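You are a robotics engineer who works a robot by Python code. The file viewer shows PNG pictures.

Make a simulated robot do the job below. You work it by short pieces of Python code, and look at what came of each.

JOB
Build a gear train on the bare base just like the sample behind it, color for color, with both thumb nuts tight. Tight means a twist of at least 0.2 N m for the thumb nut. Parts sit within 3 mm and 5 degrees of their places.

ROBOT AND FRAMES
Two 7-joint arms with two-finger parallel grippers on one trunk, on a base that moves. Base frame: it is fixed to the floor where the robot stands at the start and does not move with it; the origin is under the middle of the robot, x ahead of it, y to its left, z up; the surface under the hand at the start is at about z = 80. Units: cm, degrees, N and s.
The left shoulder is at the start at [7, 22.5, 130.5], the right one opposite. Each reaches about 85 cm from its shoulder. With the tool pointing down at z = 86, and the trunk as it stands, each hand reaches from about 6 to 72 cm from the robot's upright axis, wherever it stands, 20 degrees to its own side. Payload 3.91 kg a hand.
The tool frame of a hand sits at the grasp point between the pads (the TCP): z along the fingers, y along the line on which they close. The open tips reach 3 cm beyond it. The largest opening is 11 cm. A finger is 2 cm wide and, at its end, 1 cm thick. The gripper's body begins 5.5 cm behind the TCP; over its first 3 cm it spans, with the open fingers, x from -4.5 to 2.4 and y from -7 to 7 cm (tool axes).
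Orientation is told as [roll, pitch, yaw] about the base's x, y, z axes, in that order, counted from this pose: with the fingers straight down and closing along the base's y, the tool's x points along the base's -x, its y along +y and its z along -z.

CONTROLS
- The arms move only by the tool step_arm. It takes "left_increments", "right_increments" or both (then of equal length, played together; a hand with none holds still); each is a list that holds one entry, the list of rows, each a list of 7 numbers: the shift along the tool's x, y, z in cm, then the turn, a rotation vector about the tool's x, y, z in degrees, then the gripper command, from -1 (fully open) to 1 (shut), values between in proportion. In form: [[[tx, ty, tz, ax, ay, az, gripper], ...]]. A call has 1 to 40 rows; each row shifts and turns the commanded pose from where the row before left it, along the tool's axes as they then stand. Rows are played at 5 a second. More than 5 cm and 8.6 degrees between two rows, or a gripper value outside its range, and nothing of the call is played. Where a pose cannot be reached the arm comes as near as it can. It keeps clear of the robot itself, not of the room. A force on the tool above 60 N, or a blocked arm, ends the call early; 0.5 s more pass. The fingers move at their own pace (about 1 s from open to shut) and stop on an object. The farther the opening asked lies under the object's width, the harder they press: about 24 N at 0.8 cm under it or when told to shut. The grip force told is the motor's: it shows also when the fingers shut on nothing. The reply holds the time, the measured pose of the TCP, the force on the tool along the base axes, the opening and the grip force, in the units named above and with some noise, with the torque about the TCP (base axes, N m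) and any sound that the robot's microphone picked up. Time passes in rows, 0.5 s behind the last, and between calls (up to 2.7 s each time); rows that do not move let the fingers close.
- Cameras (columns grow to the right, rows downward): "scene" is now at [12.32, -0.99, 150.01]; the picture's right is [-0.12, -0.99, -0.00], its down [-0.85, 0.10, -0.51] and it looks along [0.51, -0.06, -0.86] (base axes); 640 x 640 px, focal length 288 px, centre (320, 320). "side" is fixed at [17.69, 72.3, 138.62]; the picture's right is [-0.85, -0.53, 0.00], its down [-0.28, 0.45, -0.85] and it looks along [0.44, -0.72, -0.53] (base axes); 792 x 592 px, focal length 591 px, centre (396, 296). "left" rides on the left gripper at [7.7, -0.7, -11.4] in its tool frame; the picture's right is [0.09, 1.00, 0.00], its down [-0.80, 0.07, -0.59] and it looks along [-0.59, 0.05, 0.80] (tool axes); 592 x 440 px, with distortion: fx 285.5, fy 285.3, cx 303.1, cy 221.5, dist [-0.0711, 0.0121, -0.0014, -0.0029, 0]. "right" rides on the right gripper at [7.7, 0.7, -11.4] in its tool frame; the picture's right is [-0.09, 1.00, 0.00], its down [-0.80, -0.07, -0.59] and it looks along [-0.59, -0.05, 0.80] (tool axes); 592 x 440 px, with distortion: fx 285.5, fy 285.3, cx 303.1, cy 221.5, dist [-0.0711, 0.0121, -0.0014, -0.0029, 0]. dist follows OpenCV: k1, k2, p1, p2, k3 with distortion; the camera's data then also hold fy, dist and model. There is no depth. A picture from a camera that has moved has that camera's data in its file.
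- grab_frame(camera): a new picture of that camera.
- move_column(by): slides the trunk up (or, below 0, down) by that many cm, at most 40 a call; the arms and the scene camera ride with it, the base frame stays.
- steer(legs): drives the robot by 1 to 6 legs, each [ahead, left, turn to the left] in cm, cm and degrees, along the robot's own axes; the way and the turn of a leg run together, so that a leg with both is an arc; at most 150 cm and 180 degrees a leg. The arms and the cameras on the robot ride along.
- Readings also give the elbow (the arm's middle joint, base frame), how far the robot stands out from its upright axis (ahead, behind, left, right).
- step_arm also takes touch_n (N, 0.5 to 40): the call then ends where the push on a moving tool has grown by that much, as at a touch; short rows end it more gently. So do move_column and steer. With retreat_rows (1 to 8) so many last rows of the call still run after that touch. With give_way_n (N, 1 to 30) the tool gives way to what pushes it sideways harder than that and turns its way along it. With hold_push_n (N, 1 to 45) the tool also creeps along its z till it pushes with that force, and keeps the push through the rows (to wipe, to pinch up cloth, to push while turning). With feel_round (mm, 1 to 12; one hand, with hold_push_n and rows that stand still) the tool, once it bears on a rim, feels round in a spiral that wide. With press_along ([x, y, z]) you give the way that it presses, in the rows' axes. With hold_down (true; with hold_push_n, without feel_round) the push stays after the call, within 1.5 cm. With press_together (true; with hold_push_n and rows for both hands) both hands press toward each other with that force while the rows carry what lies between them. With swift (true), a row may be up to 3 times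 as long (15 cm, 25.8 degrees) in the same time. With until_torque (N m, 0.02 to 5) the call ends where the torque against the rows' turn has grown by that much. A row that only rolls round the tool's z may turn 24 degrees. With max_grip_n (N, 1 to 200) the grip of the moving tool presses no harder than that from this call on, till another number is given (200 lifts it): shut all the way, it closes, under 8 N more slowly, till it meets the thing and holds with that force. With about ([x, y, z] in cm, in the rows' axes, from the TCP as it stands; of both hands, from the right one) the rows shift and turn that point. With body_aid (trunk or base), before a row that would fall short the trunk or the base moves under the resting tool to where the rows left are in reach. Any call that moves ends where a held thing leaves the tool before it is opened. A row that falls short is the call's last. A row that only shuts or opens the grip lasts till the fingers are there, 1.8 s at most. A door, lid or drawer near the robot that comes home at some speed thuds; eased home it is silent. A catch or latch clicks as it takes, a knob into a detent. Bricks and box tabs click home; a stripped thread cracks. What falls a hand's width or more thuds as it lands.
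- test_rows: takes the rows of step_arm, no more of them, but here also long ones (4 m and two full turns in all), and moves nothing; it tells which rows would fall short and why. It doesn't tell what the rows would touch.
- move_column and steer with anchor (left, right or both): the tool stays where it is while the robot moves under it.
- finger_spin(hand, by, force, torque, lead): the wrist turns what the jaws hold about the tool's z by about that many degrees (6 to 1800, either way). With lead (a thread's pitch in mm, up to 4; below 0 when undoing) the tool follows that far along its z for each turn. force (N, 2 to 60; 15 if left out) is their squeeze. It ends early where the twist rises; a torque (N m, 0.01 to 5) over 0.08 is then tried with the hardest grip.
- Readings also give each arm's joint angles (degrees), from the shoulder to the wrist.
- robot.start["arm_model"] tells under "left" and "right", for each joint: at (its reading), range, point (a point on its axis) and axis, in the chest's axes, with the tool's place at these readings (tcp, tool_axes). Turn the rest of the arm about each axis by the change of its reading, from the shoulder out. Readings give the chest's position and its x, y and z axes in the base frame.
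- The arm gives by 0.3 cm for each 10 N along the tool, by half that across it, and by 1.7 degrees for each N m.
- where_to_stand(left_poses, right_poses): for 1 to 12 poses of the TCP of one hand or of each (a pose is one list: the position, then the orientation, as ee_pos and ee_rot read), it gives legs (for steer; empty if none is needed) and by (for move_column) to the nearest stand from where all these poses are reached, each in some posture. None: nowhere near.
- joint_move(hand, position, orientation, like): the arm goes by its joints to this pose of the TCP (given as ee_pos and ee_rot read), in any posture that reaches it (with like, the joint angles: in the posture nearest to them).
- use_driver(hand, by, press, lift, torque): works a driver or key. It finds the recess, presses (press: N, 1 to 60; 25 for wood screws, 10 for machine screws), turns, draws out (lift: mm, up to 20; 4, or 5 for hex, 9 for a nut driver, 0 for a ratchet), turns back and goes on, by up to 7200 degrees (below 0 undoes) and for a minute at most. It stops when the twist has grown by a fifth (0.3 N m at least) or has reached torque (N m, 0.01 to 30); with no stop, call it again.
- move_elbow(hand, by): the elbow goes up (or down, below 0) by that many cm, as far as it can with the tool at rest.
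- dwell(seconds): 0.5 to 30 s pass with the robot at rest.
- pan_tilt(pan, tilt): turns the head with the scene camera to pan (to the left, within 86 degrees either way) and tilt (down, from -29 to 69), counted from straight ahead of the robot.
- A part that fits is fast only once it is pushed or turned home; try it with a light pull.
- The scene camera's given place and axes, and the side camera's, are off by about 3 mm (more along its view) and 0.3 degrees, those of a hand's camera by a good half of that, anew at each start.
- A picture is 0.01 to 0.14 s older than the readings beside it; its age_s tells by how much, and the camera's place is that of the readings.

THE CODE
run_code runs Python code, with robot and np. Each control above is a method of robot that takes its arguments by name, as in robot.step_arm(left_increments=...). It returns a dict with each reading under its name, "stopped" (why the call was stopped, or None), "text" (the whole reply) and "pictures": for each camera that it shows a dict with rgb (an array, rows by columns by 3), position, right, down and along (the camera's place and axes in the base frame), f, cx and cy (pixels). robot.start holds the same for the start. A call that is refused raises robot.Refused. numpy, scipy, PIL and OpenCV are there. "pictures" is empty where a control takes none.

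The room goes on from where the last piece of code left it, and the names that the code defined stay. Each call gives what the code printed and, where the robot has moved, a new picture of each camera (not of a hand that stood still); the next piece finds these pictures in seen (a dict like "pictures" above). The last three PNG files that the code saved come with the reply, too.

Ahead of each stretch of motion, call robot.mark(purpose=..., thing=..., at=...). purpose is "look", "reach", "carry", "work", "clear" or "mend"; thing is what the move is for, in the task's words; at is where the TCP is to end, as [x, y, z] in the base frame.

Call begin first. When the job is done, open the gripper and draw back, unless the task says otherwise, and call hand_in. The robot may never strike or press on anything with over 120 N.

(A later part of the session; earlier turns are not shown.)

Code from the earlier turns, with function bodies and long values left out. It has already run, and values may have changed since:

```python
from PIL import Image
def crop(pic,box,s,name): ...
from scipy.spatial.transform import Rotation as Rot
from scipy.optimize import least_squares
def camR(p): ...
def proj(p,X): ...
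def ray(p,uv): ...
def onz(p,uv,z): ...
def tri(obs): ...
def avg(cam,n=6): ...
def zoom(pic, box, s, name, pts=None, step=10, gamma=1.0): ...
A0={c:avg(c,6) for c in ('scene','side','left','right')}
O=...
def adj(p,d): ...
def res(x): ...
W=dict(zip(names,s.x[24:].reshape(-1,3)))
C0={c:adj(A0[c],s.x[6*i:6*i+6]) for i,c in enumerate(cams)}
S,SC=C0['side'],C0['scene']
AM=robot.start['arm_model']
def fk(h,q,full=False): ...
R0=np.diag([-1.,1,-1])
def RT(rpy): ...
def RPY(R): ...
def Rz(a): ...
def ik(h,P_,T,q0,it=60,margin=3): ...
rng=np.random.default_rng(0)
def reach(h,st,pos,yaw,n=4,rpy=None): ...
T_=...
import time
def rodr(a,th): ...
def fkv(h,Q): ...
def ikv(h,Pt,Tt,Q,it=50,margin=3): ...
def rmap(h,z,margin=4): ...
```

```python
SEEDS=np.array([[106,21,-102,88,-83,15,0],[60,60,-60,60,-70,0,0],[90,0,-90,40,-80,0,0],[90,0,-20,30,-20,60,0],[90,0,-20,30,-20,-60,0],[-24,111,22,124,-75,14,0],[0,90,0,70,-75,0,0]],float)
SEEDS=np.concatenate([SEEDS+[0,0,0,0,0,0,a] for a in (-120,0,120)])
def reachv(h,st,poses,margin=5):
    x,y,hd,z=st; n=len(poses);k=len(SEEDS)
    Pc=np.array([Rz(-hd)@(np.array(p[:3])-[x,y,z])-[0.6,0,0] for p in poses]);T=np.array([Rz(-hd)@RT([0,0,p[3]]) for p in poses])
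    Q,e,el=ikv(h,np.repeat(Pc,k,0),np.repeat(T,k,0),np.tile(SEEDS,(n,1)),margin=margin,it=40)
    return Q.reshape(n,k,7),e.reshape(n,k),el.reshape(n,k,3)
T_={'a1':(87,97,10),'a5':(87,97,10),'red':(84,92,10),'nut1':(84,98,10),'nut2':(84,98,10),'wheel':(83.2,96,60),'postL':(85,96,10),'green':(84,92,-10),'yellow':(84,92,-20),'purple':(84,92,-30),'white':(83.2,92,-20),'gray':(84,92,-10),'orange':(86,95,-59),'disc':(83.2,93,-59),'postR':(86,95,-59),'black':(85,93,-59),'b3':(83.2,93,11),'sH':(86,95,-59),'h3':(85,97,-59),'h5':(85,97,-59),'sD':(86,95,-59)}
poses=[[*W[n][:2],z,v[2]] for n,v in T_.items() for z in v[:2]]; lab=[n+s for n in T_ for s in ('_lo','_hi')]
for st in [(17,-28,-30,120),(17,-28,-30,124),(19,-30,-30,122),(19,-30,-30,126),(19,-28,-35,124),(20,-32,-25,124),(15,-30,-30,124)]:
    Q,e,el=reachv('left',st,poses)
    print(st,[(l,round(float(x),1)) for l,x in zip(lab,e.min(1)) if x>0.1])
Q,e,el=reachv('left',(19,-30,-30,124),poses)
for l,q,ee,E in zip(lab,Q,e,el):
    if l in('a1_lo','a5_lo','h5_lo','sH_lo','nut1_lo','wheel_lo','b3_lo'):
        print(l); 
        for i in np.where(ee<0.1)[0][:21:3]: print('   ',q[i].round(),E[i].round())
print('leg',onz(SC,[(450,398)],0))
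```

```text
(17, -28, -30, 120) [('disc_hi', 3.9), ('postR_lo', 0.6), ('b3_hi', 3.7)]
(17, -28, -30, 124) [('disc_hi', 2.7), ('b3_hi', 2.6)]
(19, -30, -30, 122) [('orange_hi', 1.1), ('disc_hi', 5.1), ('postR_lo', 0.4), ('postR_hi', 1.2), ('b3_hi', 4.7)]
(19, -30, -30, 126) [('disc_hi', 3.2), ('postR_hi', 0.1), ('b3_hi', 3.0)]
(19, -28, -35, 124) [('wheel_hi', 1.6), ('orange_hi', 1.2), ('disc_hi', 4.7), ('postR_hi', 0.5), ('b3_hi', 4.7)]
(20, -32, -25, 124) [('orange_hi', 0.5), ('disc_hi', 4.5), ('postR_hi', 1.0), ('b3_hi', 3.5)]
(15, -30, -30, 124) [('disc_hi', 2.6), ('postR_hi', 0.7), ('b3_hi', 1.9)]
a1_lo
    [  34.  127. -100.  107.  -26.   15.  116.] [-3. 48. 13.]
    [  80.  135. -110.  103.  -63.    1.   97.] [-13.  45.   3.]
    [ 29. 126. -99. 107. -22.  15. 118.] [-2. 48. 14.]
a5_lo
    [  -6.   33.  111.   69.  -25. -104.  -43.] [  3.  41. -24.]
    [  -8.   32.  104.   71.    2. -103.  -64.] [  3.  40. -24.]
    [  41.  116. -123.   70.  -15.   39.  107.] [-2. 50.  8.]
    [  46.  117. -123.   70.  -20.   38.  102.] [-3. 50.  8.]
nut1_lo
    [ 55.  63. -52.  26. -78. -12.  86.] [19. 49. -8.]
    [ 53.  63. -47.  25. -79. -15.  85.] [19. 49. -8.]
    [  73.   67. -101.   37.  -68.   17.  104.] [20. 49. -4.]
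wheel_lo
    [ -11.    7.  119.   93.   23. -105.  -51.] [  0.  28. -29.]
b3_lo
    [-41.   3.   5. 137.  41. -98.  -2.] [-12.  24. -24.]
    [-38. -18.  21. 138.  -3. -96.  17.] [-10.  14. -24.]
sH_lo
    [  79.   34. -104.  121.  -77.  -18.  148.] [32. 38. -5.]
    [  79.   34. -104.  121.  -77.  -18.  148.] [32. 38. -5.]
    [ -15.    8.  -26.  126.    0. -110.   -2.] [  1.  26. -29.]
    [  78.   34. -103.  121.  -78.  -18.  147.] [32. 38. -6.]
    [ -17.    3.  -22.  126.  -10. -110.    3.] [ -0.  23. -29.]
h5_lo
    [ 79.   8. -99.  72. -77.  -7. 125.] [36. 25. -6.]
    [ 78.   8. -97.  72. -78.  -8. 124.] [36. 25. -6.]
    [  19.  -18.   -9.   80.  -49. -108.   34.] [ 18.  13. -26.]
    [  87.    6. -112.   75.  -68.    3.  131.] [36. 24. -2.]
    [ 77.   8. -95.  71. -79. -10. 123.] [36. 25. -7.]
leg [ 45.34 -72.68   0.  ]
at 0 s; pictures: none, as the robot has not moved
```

```python
LAST=dict(robot.start); LOG=[]
def upd(r):
    global LAST
    for k,v in r.items():
        if k!='pictures': LAST[k]=v
    LOG.append({k:v for k,v in r.items() if k!='pictures'})
    return r
def meas(h): return np.array(LAST[h+'_ee_pos'],float),RT(LAST[h+'_ee_rot'])
GR={'left':-1.,'right':-1.}
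def g_of(w): return float(np.clip(1-w/5.5,-1,1))
def show(h,r=None):
    r=r or LAST
    print('t',r['time_s'],'pos',r[h+'_ee_pos'],'rot',r[h+'_ee_rot'],'F',r[h+'_wrist_force'],'T',r[h+'_wrist_torque'],'w',r[h+'_width'],'gf',r[h+'_finger_force'],'q',r[h+'_joint angles'],'stop',r['stopped'])
from scipy.interpolate import BSpline
def plan(p0,Ra,ctrl,Rb,g0,g1,vmax=4.2,acc=1.2,rot=(0,1),gs=(0,1),dyaw=None,wmax=7.5,vend=None):
    C=np.array([p0]+[np.array(c,float) for c in ctrl]); k=min(2,len(C)-1)
    t=np.r_[np.zeros(k),np.linspace(0,1,len(C)-k+1),np.ones(k)]
    D=BSpline(t,C,k)(np.linspace(0,1,600)); s=np.r_[0,np.cumsum(np.linalg.norm(np.diff(D,axis=0),axis=1))]; L=s[-1]
    if dyaw is None: rv=Rot.from_matrix(Rb@Ra.T).as_rotvec(); dy=0
    else: dy=dyaw; rv=Rot.from_matrix(Rz(-dy)@Rb@Ra.T).as_rotvec()
    ang=np.degrees(np.linalg.norm(rv))+abs(dy)
    f=s/L if L>1e-6 else np.linspace(0,1,600)
    sm=lambda x,a,b:np.clip((x-a)/(b-a),0,1)
    fr=sm(f,*rot)
    # cost length: the larger of shift and turn
    ds=np.maximum(np.diff(s),np.diff(fr)*ang*vmax/wmax); c=np.r_[0,np.cumsum(ds+1e-9)]; Lc=c[-1]
    v=np.minimum(vmax,np.minimum(np.sqrt(2*acc*(c+.02)),np.sqrt(2*(vend or acc)*(Lc-c+.02))))
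    tt=np.r_[0,np.cumsum(np.diff(c)/(.5*(v[1:]+v[:-1])))]; n=max(1,int(np.ceil(tt[-1])))
    out=[]
    for i in range(1,n+1):
        u=np.interp(tt[-1]*i/n,tt,np.arange(600)); I=lambda a:np.interp(u,np.arange(600),a)
        p=np.array([I(D[:,j]) for j in range(3)]); x=I(fr)
        out.append((p,Rz(dy*x)@Rot.from_rotvec(rv*x).as_matrix()@Ra,g0+(g1-g0)*sm(I(f),*gs)))
    return out
def torows(p,R,seq):
    rows=[]
    for q,Q,g in seq:
        rows.append([*map(float,R.T@(q-p)),*map(float,Rot.from_matrix(R.T@Q).as_rotvec(degrees=True)),float(g)]); p,R=q,Q
    return rows
def step(h,rows,**kw):
    r=upd(robot.step_arm(**{h+'_increments':[rows]},**kw)); GR[h]=rows[-1][6]; return r
def mkrows(h,ctrl,rpy=None,w=None,hold=0,start=None,**pk):
    p,R=start or meas(h); Rb=R if rpy is None else RT([0,0,rpy] if np.isscalar(rpy) else rpy)
    g1=GR[h] if w is None else g_of(w)
    rows=torows(p,R,plan(p,R,ctrl,Rb,GR[h],g1,**pk))
    return rows+[[0,0,0,0,0,0,g1]]*hold
def test(h,rows): 
    t=robot.test_rows(**{h+'_increments':[rows]})['text']; print(len(rows),'rows:',t); return t
rows=mkrows('left',[[52,25,105],[52.7,36.88,98],[52.7,36.88,91.5]],10,w=2.6,hold=1)
test('left',rows)
robot.mark(purpose='reach',thing='axle',at=[52.7,36.9,86.7])
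r=step('left',rows); print(r['text'])
```

```text
14 rows: every row is in reach
time_s: 3.7
left_ee_pos: [52.58, 36.87, 91.28]
left_ee_rot: [-0.2, 0.2, 9.8]
left_wrist_force: [0.0, -0.3, 0.6]
left_wrist_torque: [-0.01, -0.02, 0.04]
left_width: 2.59
left_finger_force: 0.1
left_joint angles: [95.0, 49.2, -124.6, 76.7, -60.3, 10.2, 129.0]
left_elbow: [28.21, 44.38, 131.28]
right_ee_pos: [37.57, -34.72, 107.89]
right_ee_rot: [0.0, 0.1, 0.0]
right_wrist_force: [-0.2, 1.3, 0.3]
right_wrist_torque: [0.0, -0.01, 0.01]
right_width: 10.97
right_finger_force: 0.1
right_joint angles: [-24.5, 111.7, 22.2, 123.9, -75.4, 14.0, 134.4]
right_elbow: [13.65, -50.25, 140.88]
left joints allow a turn about the tool's z of: [310.0, -50.0]
trunk travel left (down, up): [-80.0, 14.0]
robot x, y, heading: [0.03, 0.1, 0.0]
stands out: [57.8, 26.5, 51.7, 58.0]
chest position: [0.51, -0.13, 130.74]
chest axes: [[1.0, 0.0, -0.0038], [0.0, 1.0, 0.0001], [0.0038, -0.0001, 1.0]]
head pan, tilt: [-6.7, 59.0]
at 4 s; pictures: scene, left, side
```

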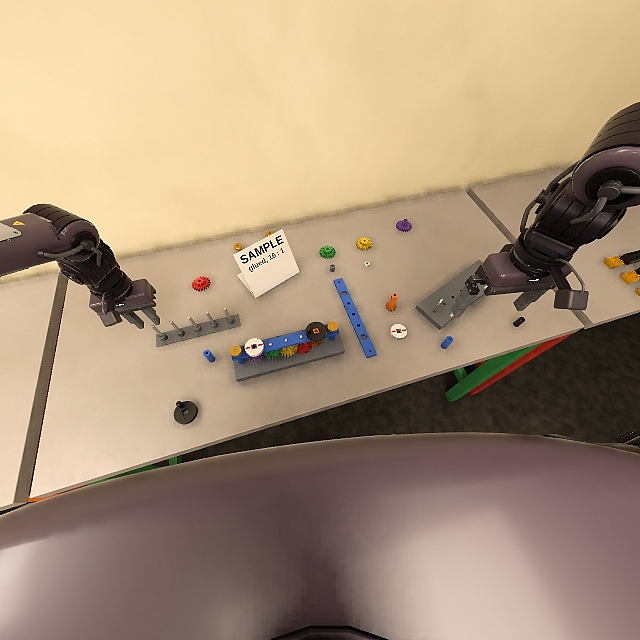

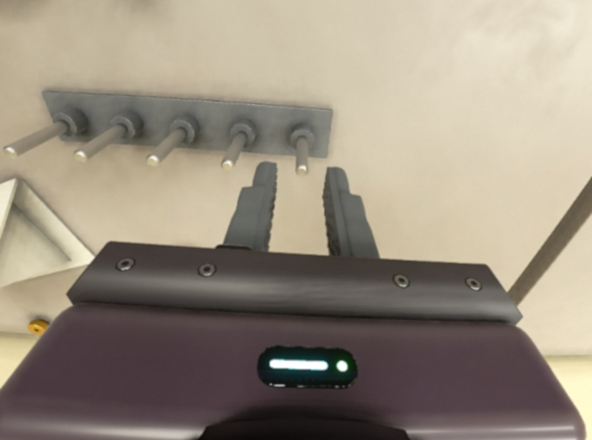

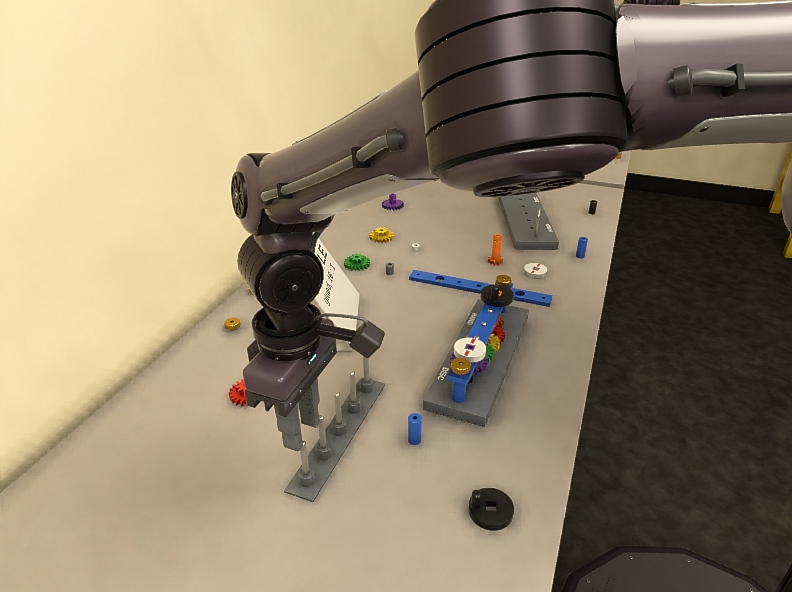

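```python
for i in range(4):
    p=robot.grab_frame(camera='left')['pictures']['left']; print(p['position'],np.round(p['along'],4).tolist(),np.round(p['right'],4).tolist(),p['age_s'])
PIC={}
def snap(h,name,n=6):
    p=avg(h,n); p['tcp']=meas(h); p['w']=LAST[h+'_width']; p['hand']=h; PIC[name]=p; return p
PIC['L0']=dict(A0['left'],tcp=(np.array(robot.start['left_ee_pos']),RT(robot.start['left_ee_rot'])),w=10.98,hand='left')
PIC['R0']=dict(A0['right'],tcp=(np.array(robot.start['right_ee_pos']),RT(robot.start['right_ee_rot'])),w=10.98,hand='right')
p=snap('left','L1')
for n in ('L0','L1','R0'):
    q=PIC[n];P_,R=q['tcp']; print(n,R.T@(q['position']-P_),(camR(q)@R).round(4).tolist())
P_,R=p['tcp']
fp=[P_+R@[x,y,z] for x in(-1,1) for y in (-1.3,1.3) for z in (3,0)]
pts=proj(p,[W['a%d'%i] for i in range(1,6)]+fp); print(pts)
zoom(p,(220,100,390,260),7,'a.png',pts)
zoom(p,(0,80,230,190),5.5,'b.png',pts)
```

```text
[ 45.29  34.83 102.85] [0.5718, 0.1486, -0.8069] [-0.2565, 0.9665, -0.0038] 0.027
[ 45.29  34.83 102.85] [0.5718, 0.1486, -0.8069] [-0.2565, 0.9665, -0.0038] 0.027
[ 45.29  34.83 102.85] [0.5718, 0.1486, -0.8069] [-0.2565, 0.9665, -0.0038] 0.027
[ 45.29  34.83 102.85] [0.5718, 0.1486, -0.8069] [-0.2565, 0.9665, -0.0038] 0.027
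L0 [  7.69  -0.74 -11.45] [[0.0881, 0.9961, 0.001], [-0.8008, 0.0714, -0.5947], [-0.5924, 0.0516, 0.804]]
L1 [  7.57  -0.81 -11.54] [[0.0882, 0.9961, 0.0006], [-0.8015, 0.0714, -0.5938], [-0.5915, 0.0519, 0.8046]]
R0 [  7.69   0.67 -11.52] [[-0.089, 0.996, -0.0016], [-0.8, -0.0725, -0.5956], [-0.5934, -0.0518, 0.8033]]
[[ 13.5  149.18]
 [ 83.88 153.57]
 [156.37 158.34]
 [230.76 162.9 ]
 [305.33 169.09]
 [282.03 190.84]
 [278.44 221.13]
 [325.96 194.25]
 [329.75 224.79]
 [283.67 159.26]
 [280.06 186.34]
 [330.8  163.22]
 [335.87 190.72]]
at 4 s; pictures: a.png, b.png
```

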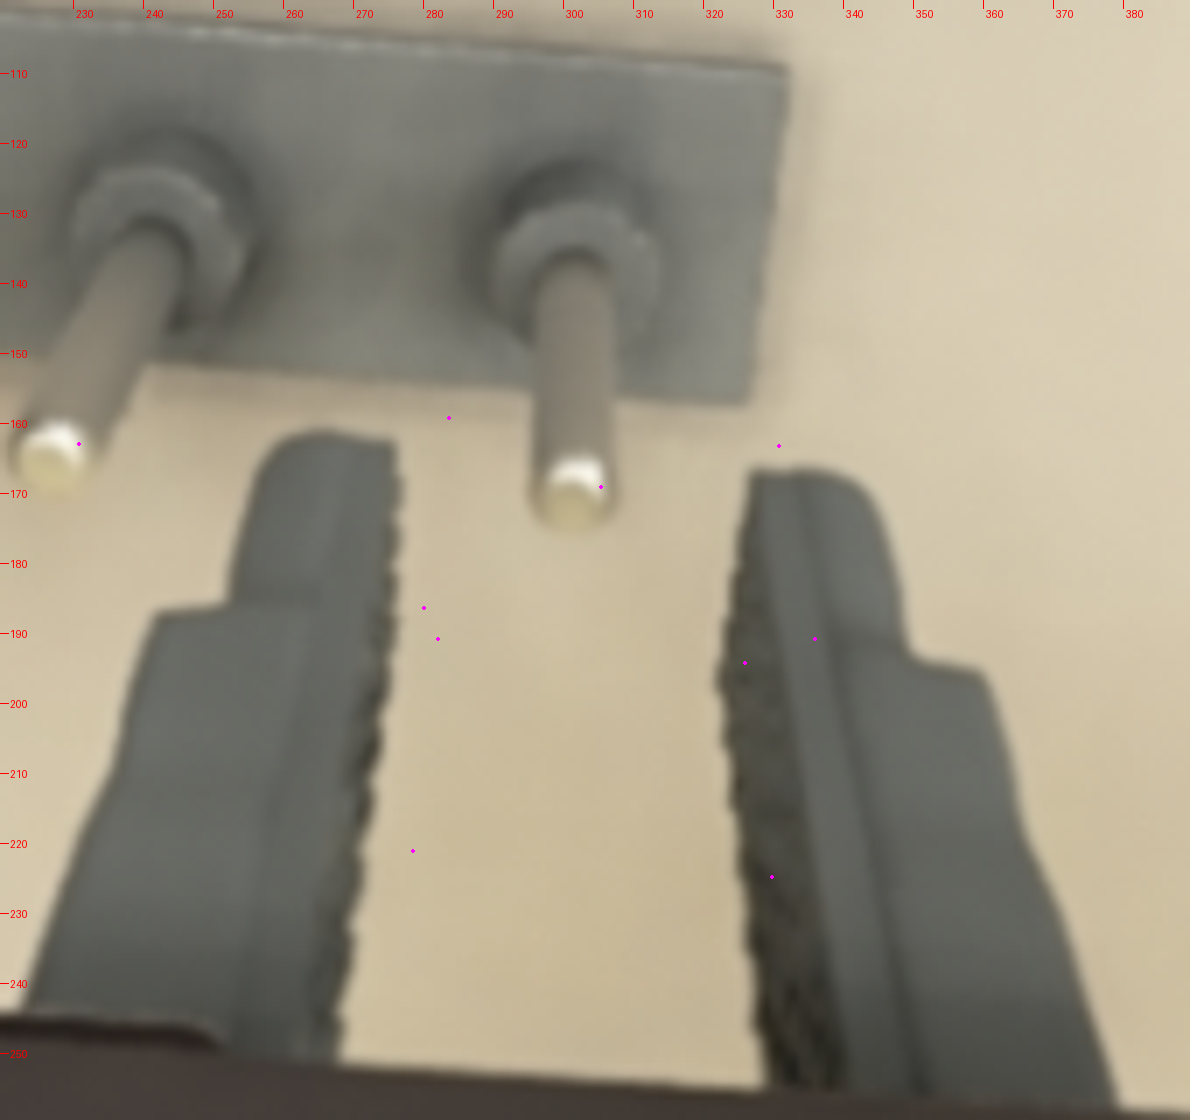

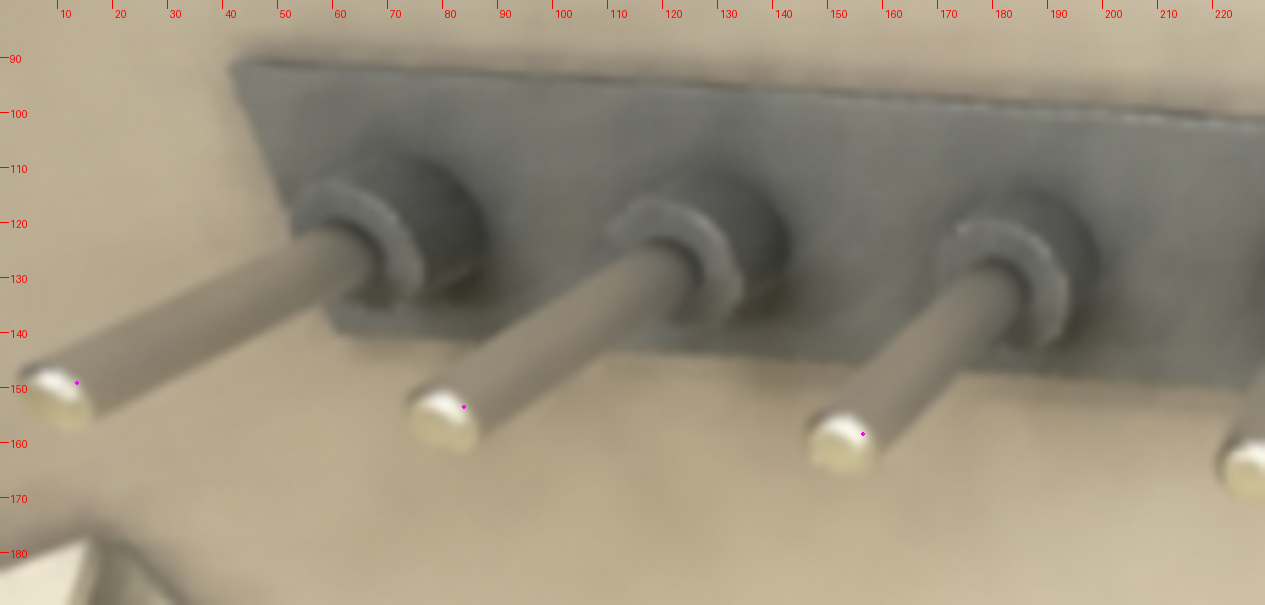

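```python
for i in range(4):
    r=upd(robot.dwell(seconds=0.5)); p=robot.grab_frame(camera='left')['pictures']['left']
    P_,R=meas('left')
    print(r['time_s'],r['left_ee_pos'],r['left_ee_rot'],p['position'],np.round(p['along'],4).tolist(),R.T@(p['position']-P_), r['left_wrist_force'])
print(seen['left']['position'],seen['left']['along'].tolist())
```

```text
4.2 [52.6, 36.89, 91.3] [-0.2, 0.3, 9.8] [ 45.32  34.84 102.88] [0.5709, 0.1488, -0.8074] [  7.58  -0.82 -11.54] [0.7, -0.9, -0.9]
4.7 [52.61, 36.88, 91.3] [-0.2, 0.3, 9.8] [ 45.32  34.83 102.88] [0.571, 0.1486, -0.8074] [  7.59  -0.82 -11.54] [0.3, -0.7, -1.0]
5.2 [52.6, 36.88, 91.3] [-0.2, 0.3, 9.8] [ 45.32  34.83 102.88] [0.571, 0.1486, -0.8074] [  7.58  -0.82 -11.54] [0.1, 0.2, -0.7]
5.7 [52.6, 36.88, 91.3] [-0.2, 0.3, 9.8] [ 45.32  34.84 102.88] [0.571, 0.1486, -0.8074] [  7.58  -0.81 -11.54] [0.4, 0.2, 0.7]
[ 45.29  34.83 102.85] [0.5718, 0.1486, -0.8069]
at 6 s; pictures: scene, side
```

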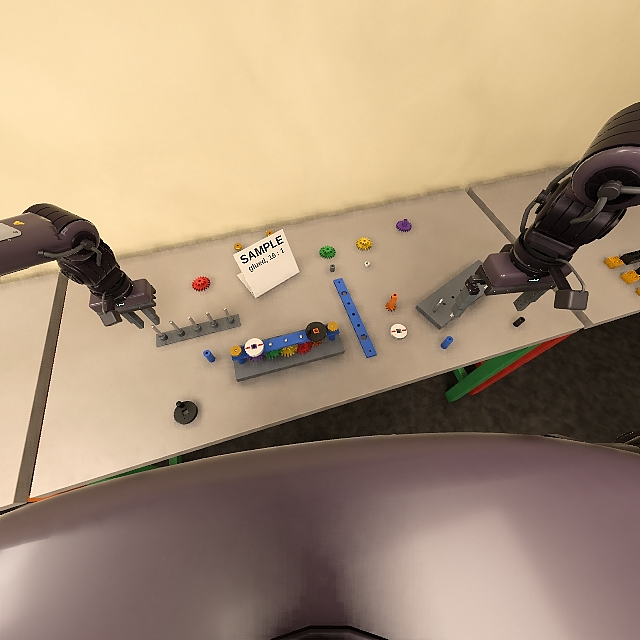

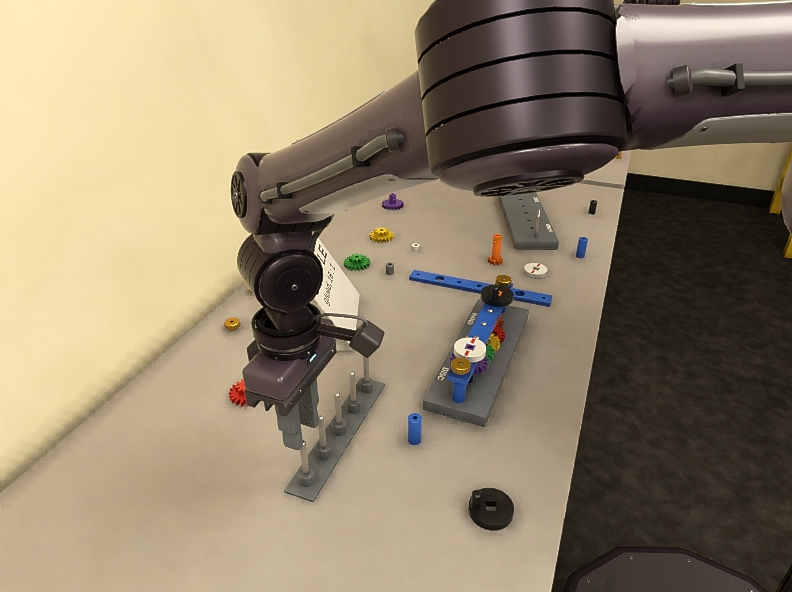

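```python
def sheet(ims,name):
    Wd=sum(i.width for i in ims);H=max(i.height for i in ims);o=Image.new('RGB',(Wd,H));x=0
    for i in ims:o.paste(i,(x,0));x+=i.width
    o.save(name)
sheet([zoom(PIC['L0'],(160,145,220,205),10,None),zoom(PIC['L0'],(380,160,440,220),10,None)],'a.png')
sheet([zoom(PIC['R0'],(165,162,225,222),10,None),zoom(PIC['R0'],(380,145,440,205),10,None)],'b.png')
zoom(PIC['L1'],(265,150,340,205),16,'c.png',step=5)
```

```text
at 6 s; pictures: a.png, b.png, c.png
```

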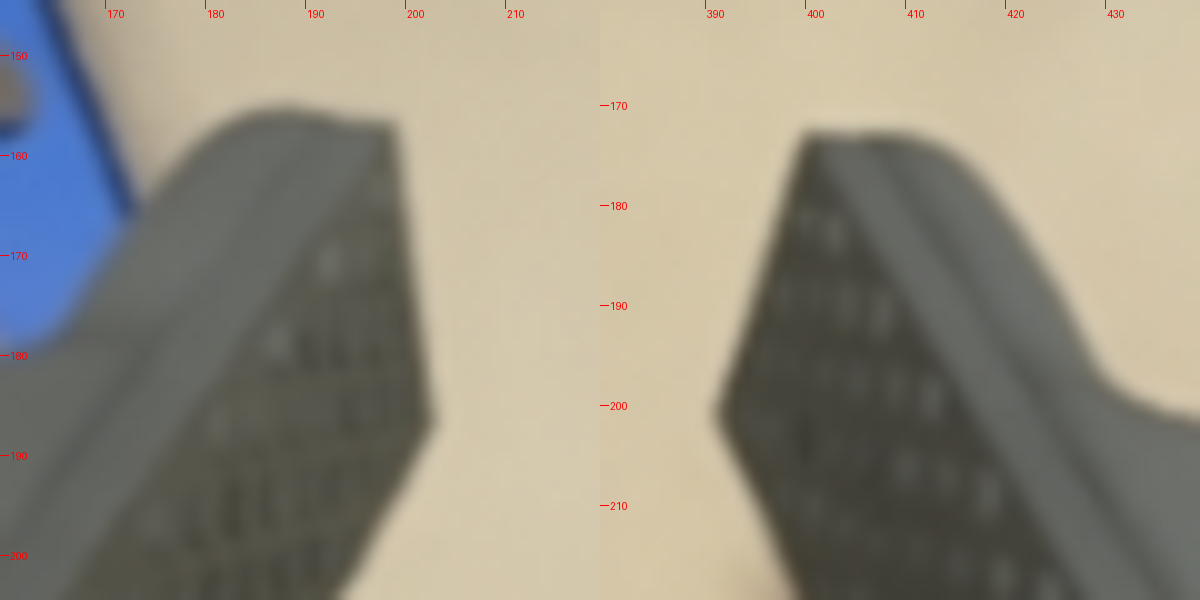

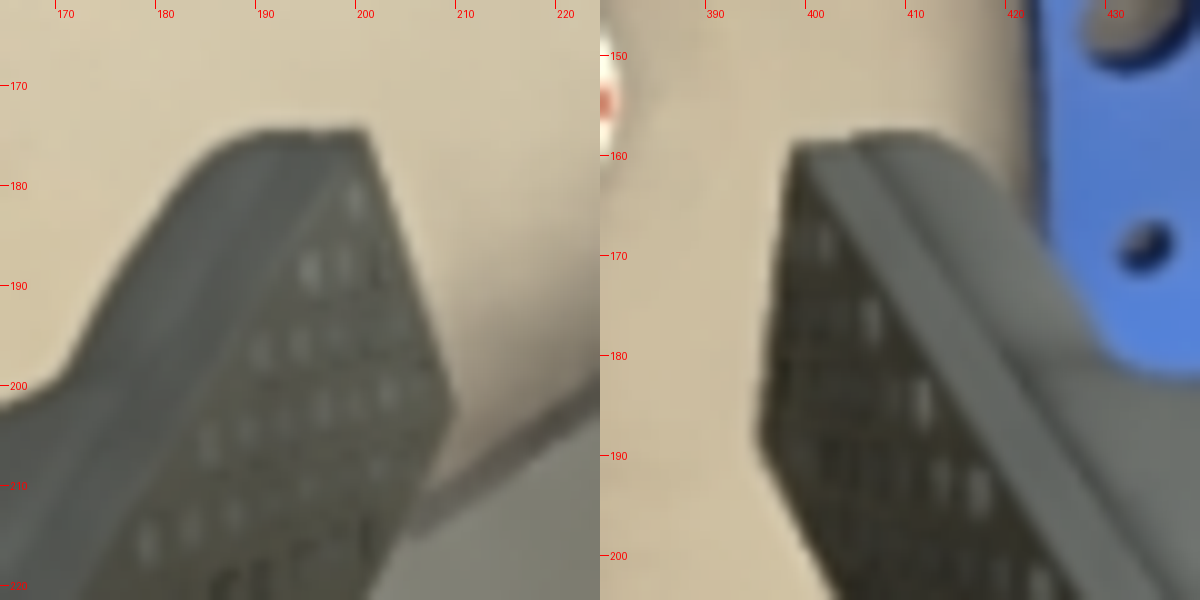

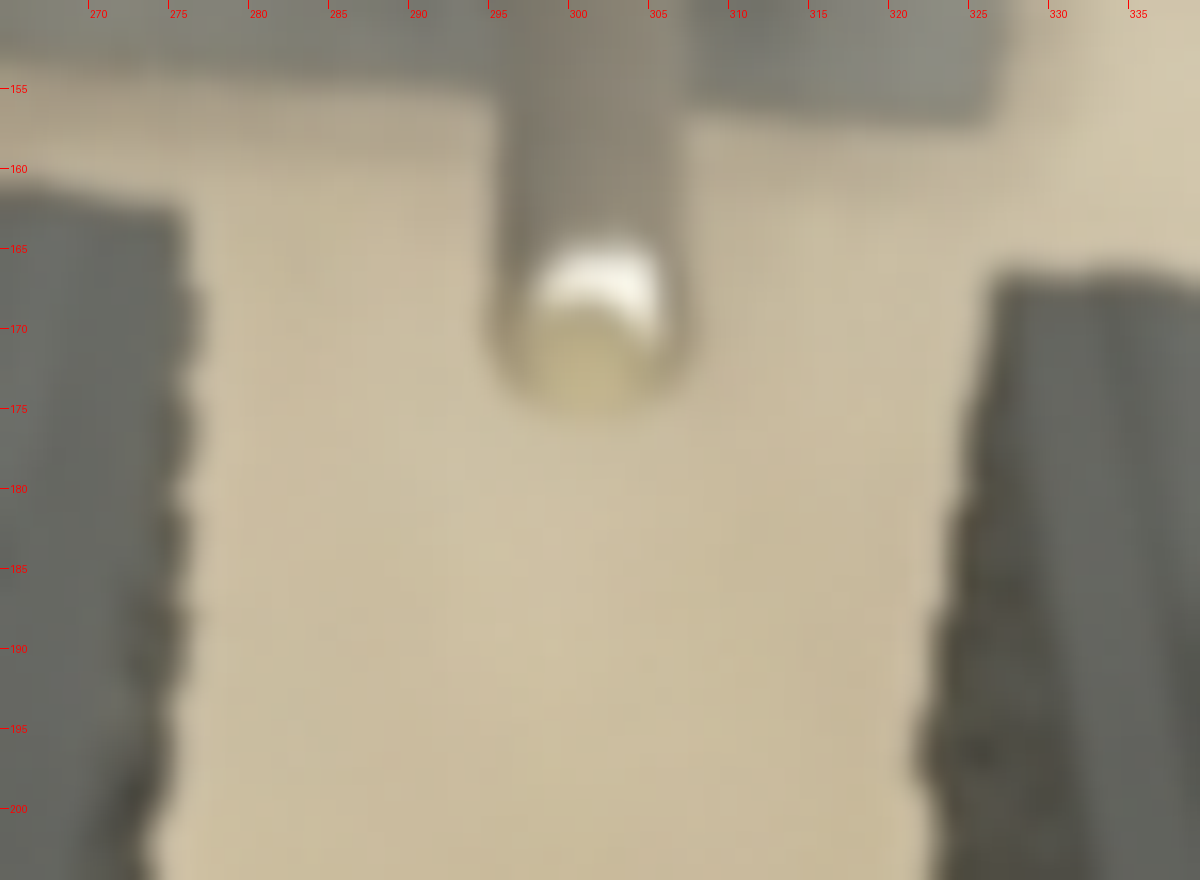

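```python
def orth(M): U,_,Vt=np.linalg.svd(M); return U@Vt
# nominal mounts: rows right,down,along in tool axes
MN={'left':(np.array([7.7,-0.72,-11.45]),orth(np.array([[0.0886,0.9961,0.0005],[-0.8008,0.0717,-0.5947],[-0.5924,0.0518,0.804]]))),
    'right':(np.array([7.7,0.72,-11.45]),orth(np.array([[-0.0886,0.9961,-0.0005],[-0.8008,-0.0717,-0.5947],[-0.5924,-0.0518,0.804]])))}
def tool_of(p,h=None):
    h=h or p['hand']; m,Mr=MN[h]; R=camR(p).T@Mr; return p['position']-R@m,R
E={'left':np.zeros(6),'right':np.zeros(6),'side':np.zeros(6),'scene':np.zeros(6)}
def fix(p,e=None):
    e=E[p['hand']] if e is None else e
    q=dict(p);Rc=camR(p); q['position']=p['position']+Rc.T@e[:3]
    q['right'],q['down'],q['along']=Rot.from_rotvec(np.radians(e[3:])).as_matrix().T@Rc; return q
def tcam(h,e=None):
    q={k:PIC['L0'][k] for k in('f','fy','cx','cy','dist')}; q['hand']=h; q['position']=MN[h][0]; q['right'],q['down'],q['along']=MN[h][1]; return fix(q,e)
PIC['S0']=dict(A0['side'],hand='side');PIC['C0']=dict(A0['scene'],hand='scene')
OBS={'S0':dict(O['side']),'C0':dict(O['scene']),'L0':dict(O['left']),'R0':dict(O['right']),
 'L1':dict(a1=(10.5,153.3),a2=(80.5,157.3),a3=(152.5,161.7),a4=(226,166),a5=(301.2,171.7),rk1=(41.3,90.3),rk2=(332.3,108.8),rk3=(326.5,157.5))}
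OBS['L0'].update(rk1=(366,120.3),rk2=(521.5,109.3),rk3=(513.5,136.8)); OBS['S0'].update(rk1=(384.7,383.7),rk2=(312.5,500.3),rk3=(283.5,490.8))
FING={'left':[(1,-1,10.98,(199.2,156.5)),(-1,-1,10.98,(203,187)),(1,1,10.98,(399.6,172.4)),(-1,1,10.98,(390.8,201)),(1,-1,2.59,(276.2,162.3)),(1,1,2.59,(326.6,166.4))],
 'right':[(1,-1,10.97,(201.1,174.2)),(-1,-1,10.97,(210,202.7)),(1,1,10.97,(398.7,158.6)),(-1,1,10.97,(395,189))]}
LEVEL=[['h1','h2','h3','h4','h5'],['b%d'%i for i in range(7)],['a%d'%i for i in range(1,6)],['red','green','yellow'],['postL','postR'],['SnH','SnD'],['rk1','rk2','rk3']]
from scipy.sparse import lil_matrix
def BA(verbose=True,pose_sd=(0.02,0.03)):
    global FG
    cnt={}
    for c in OBS:
        for n in OBS[c]: cnt[n]=cnt.get(n,0)+1
    nm=sorted(n for n in cnt if cnt[n]>1); ix={n:i for i,n in enumerate(nm)}; ks=list(E); pk=list(OBS)
    X0=np.array([tri([(fix(PIC[c]),OBS[c][n]) for c in OBS if n in OBS[c]])[0] for n in nm]); o=27+6*len(pk)
    def f(x):
        X=x[o:].reshape(-1,3);r=[]
        for i,k in enumerate(ks): r.append(x[6*i:6*i+6]/(0.18 if i<2 else 0.3))
        a,zt,dy=x[24:27]; r.append([(a-0.95)/.05,(zt-3)/.04,dy/.1])
        for j,c in enumerate(pk):
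            i=ks.index(PIC[c]['hand']); d=x[27+6*j:33+6*j]; q=fix(PIC[c],x[6*i:6*i+6]+d); ns=[n for n in OBS[c] if n in ix]
            r.append(((proj(q,X[[ix[n] for n in ns]])-np.array([OBS[c][n] for n in ns]))/0.35).ravel())
            r.append(np.r_[d[:3]/pose_sd[0],d[3:]/pose_sd[1]])
        for i,h in enumerate(('left','right')):
            q=tcam(h,x[6*i:6*i+6]); r.append(((proj(q,[[sx*a,sy*(w/2+dy),zt] for sx,sy,w,uv in FING[h]])-np.array([u[3] for u in FING[h]]))/0.35).ravel())
        for L in LEVEL:
            z=X[[ix[n] for n in L if n in ix],2]
            if len(z)>1:r.append((z-z.mean())/0.02)
        return np.concatenate(r)
    s=least_squares(f,np.r_[np.concatenate([E[k] for k in ks]),.95,3,0,np.zeros(6*len(pk)),X0.ravel()],loss='soft_l1',max_nfev=25)
    for i,k in enumerate(ks): E[k]=s.x[6*i:6*i+6]
    FG=s.x[24:27]; W.update(zip(nm,s.x[o:].reshape(-1,3)))
    if verbose:
        print('rms',np.std(s.fun),'finger',FG)
        for k in ks: print(k,E[k])
        for c in pk:
            ns=[n for n in OBS[c] if n in ix]; e=proj(fix(PIC[c]),[W[n] for n in ns])-np.array([OBS[c][n] for n in ns]); e=np.atleast_2d(e)
            print(c,'mean',e.mean(0),'sd',e.std(0))
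BA()
for n in ['a1','a2','a3','a4','a5','h1','h5','b0','rk1']: print(n,W[n])
for c in('L0','L1','R0'): P_,R=tool_of(PIC[c]); print(c,P_,RPY(R),PIC[c]['tcp'][0])
P_,R=tool_of(PIC['L1']); print(R.T@(W['a5']-P_))
```

```text
rms 0.5156112385668967 finger [0.96 2.95 0.09]
left [ 0.22 -0.03 -0.07 -0.24 -0.05  0.19]
right [ 0.1  -0.1  -0.27 -0.25  0.15 -0.03]
side [-0.27 -0.01  0.02 -0.49 -0.02  0.1 ]
scene [-0.07 -0.2   0.24 -0.28  0.02  0.26]
S0 mean [0.01 0.04] sd [0.25 0.17]
C0 mean [0. 0.] sd [0.14 0.19]
L0 mean [-0.06 -0.03] sd [0.12 0.19]
R0 mean [0.05 0.11] sd [0.06 0.07]
L1 mean [ 0.08 -0.04] sd [0.17 0.44]
a1 [55.95 19.21 87.15]
a2 [55.16 23.63 87.15]
a3 [54.37 28.03 87.15]
a4 [53.56 32.42 87.15]
a5 [52.8  36.88 87.14]
h1 [ 53.69 -40.99  82.02]
h5 [ 61.47 -54.07  82.02]
b0 [ 65.76 -12.81  80.89]
rk1 [54.35 16.57 80.3 ]
L0 [ 50.72   7.09 109.13] [ 0.09  0.1  -0.02] [ 50.71   7.12 109.13]
L1 [52.71 36.8  91.36] [-0.2   0.26  9.78] [52.58 36.87 91.28]
R0 [ 37.58 -34.9  107.96] [ 0.04  0.03 -0.03] [ 37.56 -34.85 107.88]
[-0.12  0.08  4.22]
at 6 s; pictures: none, as the robot has not moved
```

```python
def cur(h):
    p=robot.grab_frame(camera=h)['pictures'][h]; return tool_of(p,h)
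meas0=meas; meas=cur
def st(h):
    P_,R=cur(h); r=LAST
    print(h,'t',r['time_s'],'P',P_,'rpy',RPY(R),'F',r[h+'_wrist_force'],'T',r[h+'_wrist_torque'],'w',r[h+'_width'],'gf',r[h+'_finger_force'],'q',np.round(r[h+'_joint angles']).astype(int).tolist(),'stop',r['stopped'])
    for l in r['text'].split('\n'):
        if not l.startswith(('left_','right_','time_s','trunk travel','robot x','stands out','chest ','head pan','left joints allow','right joints allow')): print('   >>',l)
def snap(h,name,n=6):
    p=avg(h,n); p['hand']=h; p['tcp']=meas0(h); p['w']=LAST[h+'_width']; PIC[name]=p; return p
def grip(h,w,**kw):
    return step(h,[[0,0,0,0,0,0,g_of(w)]],**kw)
a=W['a5']
rows=mkrows('left',[[a[0],a[1],90],[a[0],a[1],86.95]],10,vmax=1.5,acc=0.6)
rows+=[[0,0,0,0,0,0,1]]*4
r=step('left',rows); st('left'); snap('left','L2')
robot.mark(purpose='carry',thing='axle',at=[61.5,-54.1,87])
P_,R=cur('left')
r=step('left',mkrows('left',[P_+[0,0,4]],vmax=1.2,acc=0.5)); st('left'); p=snap('left','L3')
sheet([zoom(PIC['L2'],(260,110,340,250),7,None),zoom(PIC['L3'],(260,110,340,250),7,None)],'a.png')
```

```text
left t 9.3 P [52.73 36.95 87.01] rpy [ 0.1  -0.3  10.25] F [2.9, -0.6, 0.4] T [-0.02, -0.15, 0.01] w 0.68 gf 23.8 q [89, 47, -124, 72, -56, 9, 129] stop None
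left t 10.9 P [52.66 37.05 91.08] rpy [ 0.12 -0.27 10.19] F [-0.4, -0.1, -0.2] T [0.0, -0.01, 0.0] w 0.68 gf 23.8 q [96, 50, -126, 78, -60, 10, 130] stop None
at 11 s; pictures: scene, left, side, a.png
```

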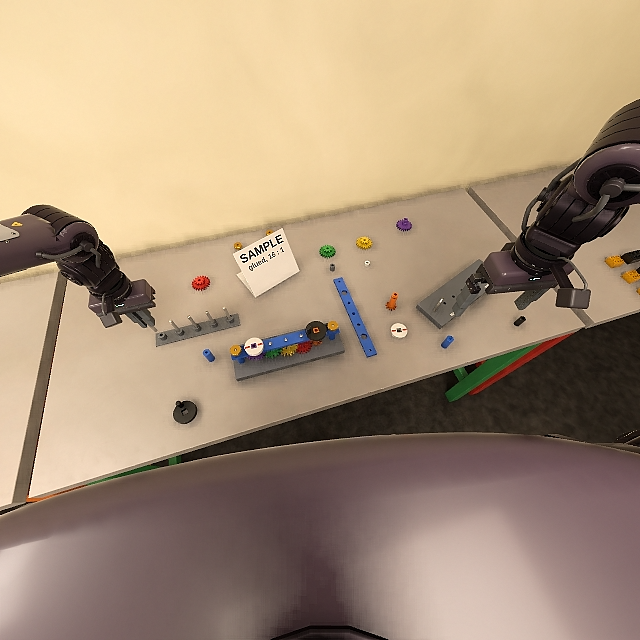

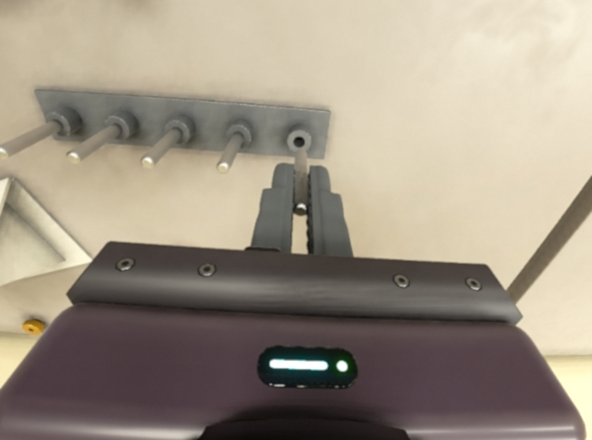

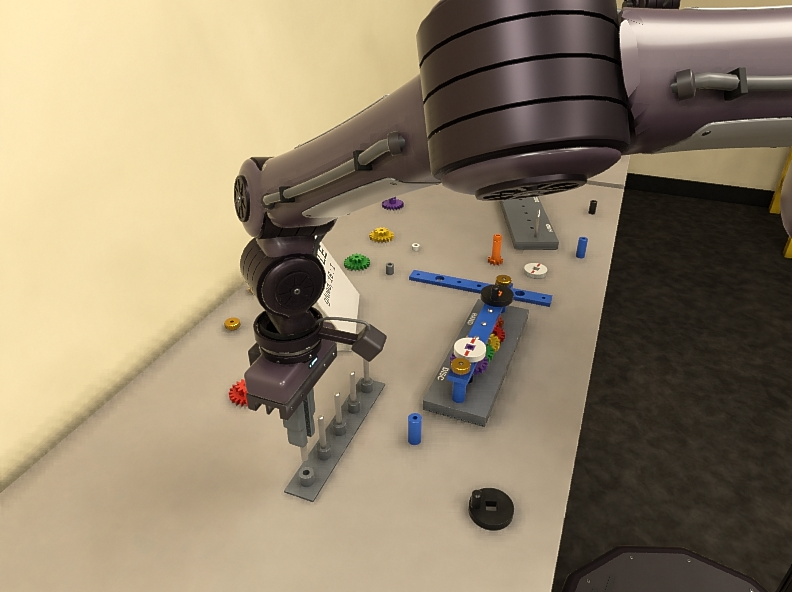

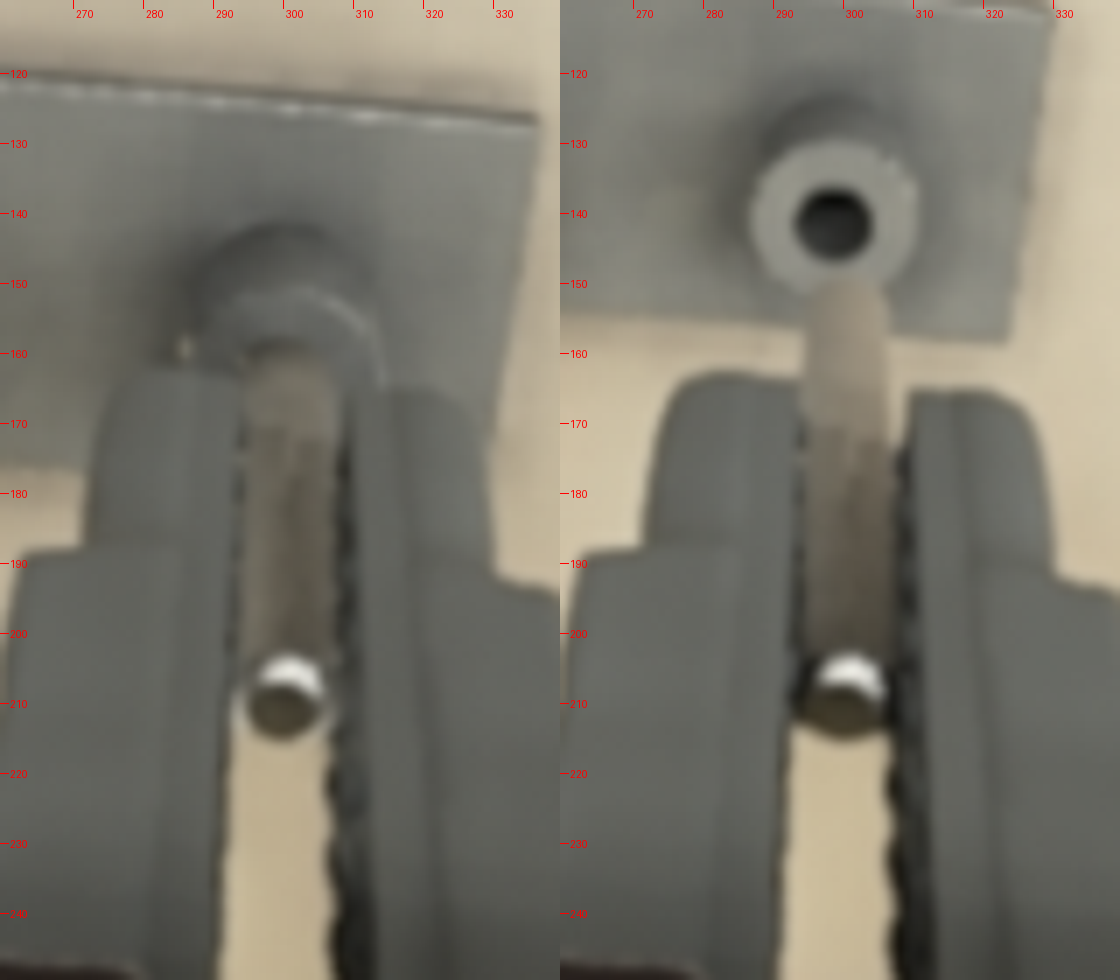

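```python
CMD={'left':cur('left'),'right':(cur('right')[0],RT([0,0,0]))}
CMD['left']=(CMD['left'][0],RT([0.1,-0.35,10.22]))
def integ(pr,rows):
    p,R=pr
    for r in rows: p=p+R@np.array(r[:3]); R=R@Rot.from_rotvec(r[3:6],degrees=True).as_matrix()
    return p,R
def step(h,rows,**kw):
    r=upd(robot.step_arm(**{h+'_increments':[rows]},**kw)); GR[h]=rows[-1][6]
    CMD[h]=integ(CMD[h],rows)
    if r['stopped'] or kw.get('hold_push_n') or kw.get('give_way_n'):
        CMD[h]=(cur(h)[0],CMD[h][1])
    return r
meas=lambda h:CMD[h]
_st=st
def st(h):
    _st(h); P_,R=cur(h); print('     meas-cmd',P_-CMD[h][0],Rot.from_matrix(R@CMD[h][1].T).as_rotvec(degrees=True))
def body(fn,**kw):
    b0=np.array(LAST['robot x, y, heading']); z0=LAST['chest position'][2]
    r=upd(fn(**kw)); b1=np.array(r['robot x, y, heading'])
    for h in CMD:
        if kw.get('anchor') in (h,'both'): continue
        p,R=CMD[h]; Rr=Rz(b1[2]-b0[2])
        CMD[h]=(Rr@(p-[b0[0],b0[1],0])+[b1[0],b1[1],r['chest position'][2]-z0],Rr@R)
    print('base',b1,'chest',r['chest position'],'stop',r['stopped']); return r
P_=CMD['left'][0]
rows=mkrows('left',[[P_[0],P_[1],104],[52,18,104],[51.6,-0.3,104]],-29.3,rot=(0.15,1))
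if 'every row' in test('left',rows):
    step('left',rows); st('left'); snap('left','L4')
    r=body(robot.steer,legs=[[23.94,-22.9,-30]]); print(r['text']); st('left')
```

```text
15 rows: every row is in reach
left t 15.0 P [ 51.57  -0.36 103.94] rpy [  0.06  -0.1  -29.36] F [0.3, 0.2, 0.2] T [0.01, -0.04, 0.0] w 0.68 gf 23.6 q [107, 6, -114, 79, -71, 20, 134] stop None
     meas-cmd [-0.03 -0.06 -0.06] [ 0.   -0.11 -0.06]
base [ 16.95 -28.23 -30.3 ] chest [17.29, -28.44, 130.3] stop None
time_s: 17.8
left_ee_pos: [61.26, -54.31, 103.92]
left_ee_rot: [0.1, -0.1, -59.5]
left_wrist_force: [0.1, 0.1, 0.0]
left_wrist_torque: [0.02, -0.04, -0.01]
left_width: 0.68
left_finger_force: 23.7
left_joint angles: [106.6, 5.7, -114.0, 79.4, -70.8, 20.0, 134.4]
left_elbow: [59.97, -25.68, 138.09]
right_ee_pos: [31.83, -77.05, 107.78]
right_ee_rot: [0.2, 0.1, -30.4]
right_wrist_force: [0.6, -0.3, 0.3]
right_wrist_torque: [0.0, 0.02, -0.02]
right_width: 10.97
right_finger_force: 0.1
right_joint angles: [-23.9, 111.9, 22.4, 124.1, -76.0, 14.6, 134.7]
right_elbow: [3.39, -77.73, 140.36]
trunk travel left (down, up): [-79.8, 14.2]
robot x, y, heading: [16.95, -28.23, -30.3]
stands out: [56.4, 26.5, 30.6, 58.3]
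chest position: [17.29, -28.44, 130.3]
chest axes: [[0.864, -0.5035, -0.0042], [0.5035, 0.864, 0.0023], [0.0025, -0.0041, 1.0]]
head pan, tilt: [-6.7, 59.0]
left t 17.8 P [ 61.37 -54.29 103.94] rpy [  0.04  -0.19 -59.5 ] F [0.1, 0.1, 0.0] T [0.02, -0.04, -0.01] w 0.68 gf 23.7 q [107, 6, -114, 79, -71, 20, 134] stop None
     meas-cmd [0.09 0.31 0.01] [-0.15 -0.14  0.1 ]
at 18 s; pictures: scene, right, left, side
```

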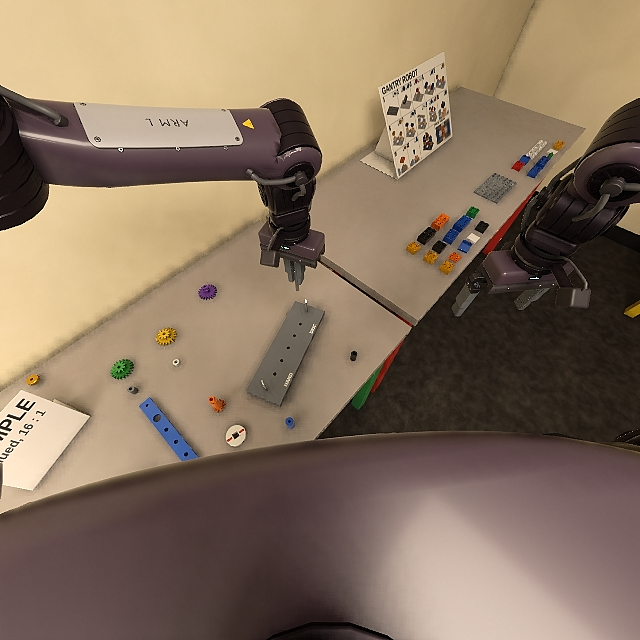

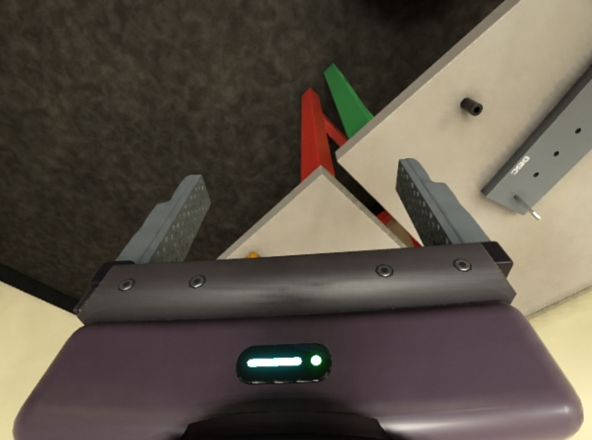

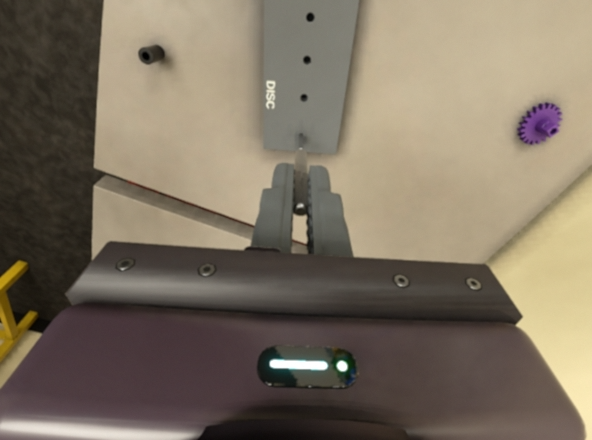

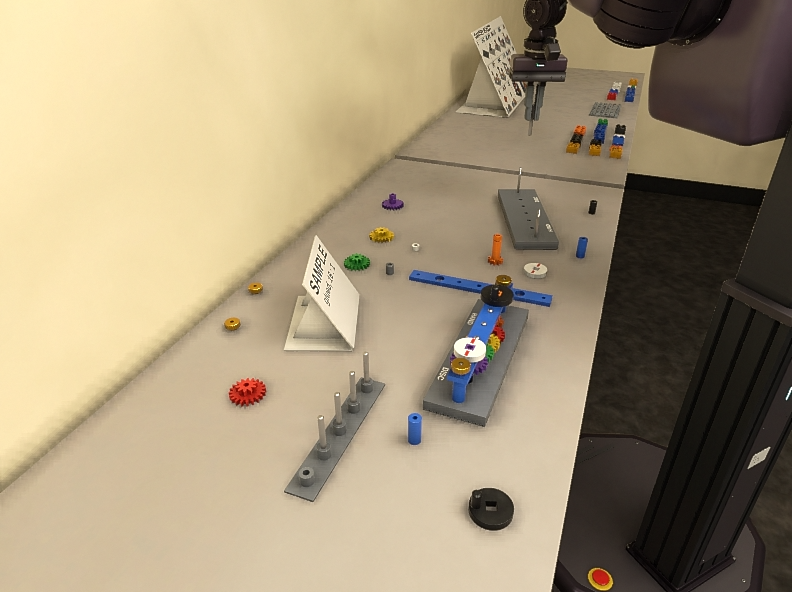

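```python
snap('left','L5'); snap('right','R1')
r=body(robot.move_column,by=-7); st('left'); snap('left','L6')
CMD['left']=(cur('left')[0],RT([0.04,-0.1,-59.55]))
h=W['h5']
step('left',mkrows('left',[[h[0],h[1],92],[h[0],h[1],89.9]],-59.3,vmax=2,acc=0.6,hold=1)); st('left'); p=snap('left','L7')
def pj(n,names): return proj(fix(PIC[n]),[W[k] for k in names])
H=['h1','h2','h3','h4','h5']
zoom(PIC['L7'],(240,0,370,220),5.5,'a.png',pj('L7',H))
```

```text
base [ 16.95 -28.23 -30.3 ] chest [17.26, -28.36, 123.21] stop None
left t 19.2 P [ 61.29 -54.3   97.07] rpy [  0.08  -0.21 -59.46] F [-0.3, -0.7, -0.1] T [0.01, 0.04, 0.0] w 0.68 gf 23.8 q [107, 6, -114, 79, -71, 20, 134] stop None
     meas-cmd [0.01 0.29 0.23] [-0.14 -0.17  0.14]
left t 21.1 P [ 61.56 -53.93  89.78] rpy [ -0.04  -0.19 -59.42] F [0.2, -0.5, -0.1] T [0.0, -0.01, 0.0] w 0.68 gf 23.7 q [99, 4, -117, 76, -66, 14, 133] stop None
     meas-cmd [ 0.09  0.14 -0.12] [-0.18 -0.06 -0.12]
at 21 s; pictures: scene, right, left, side, a.png
```

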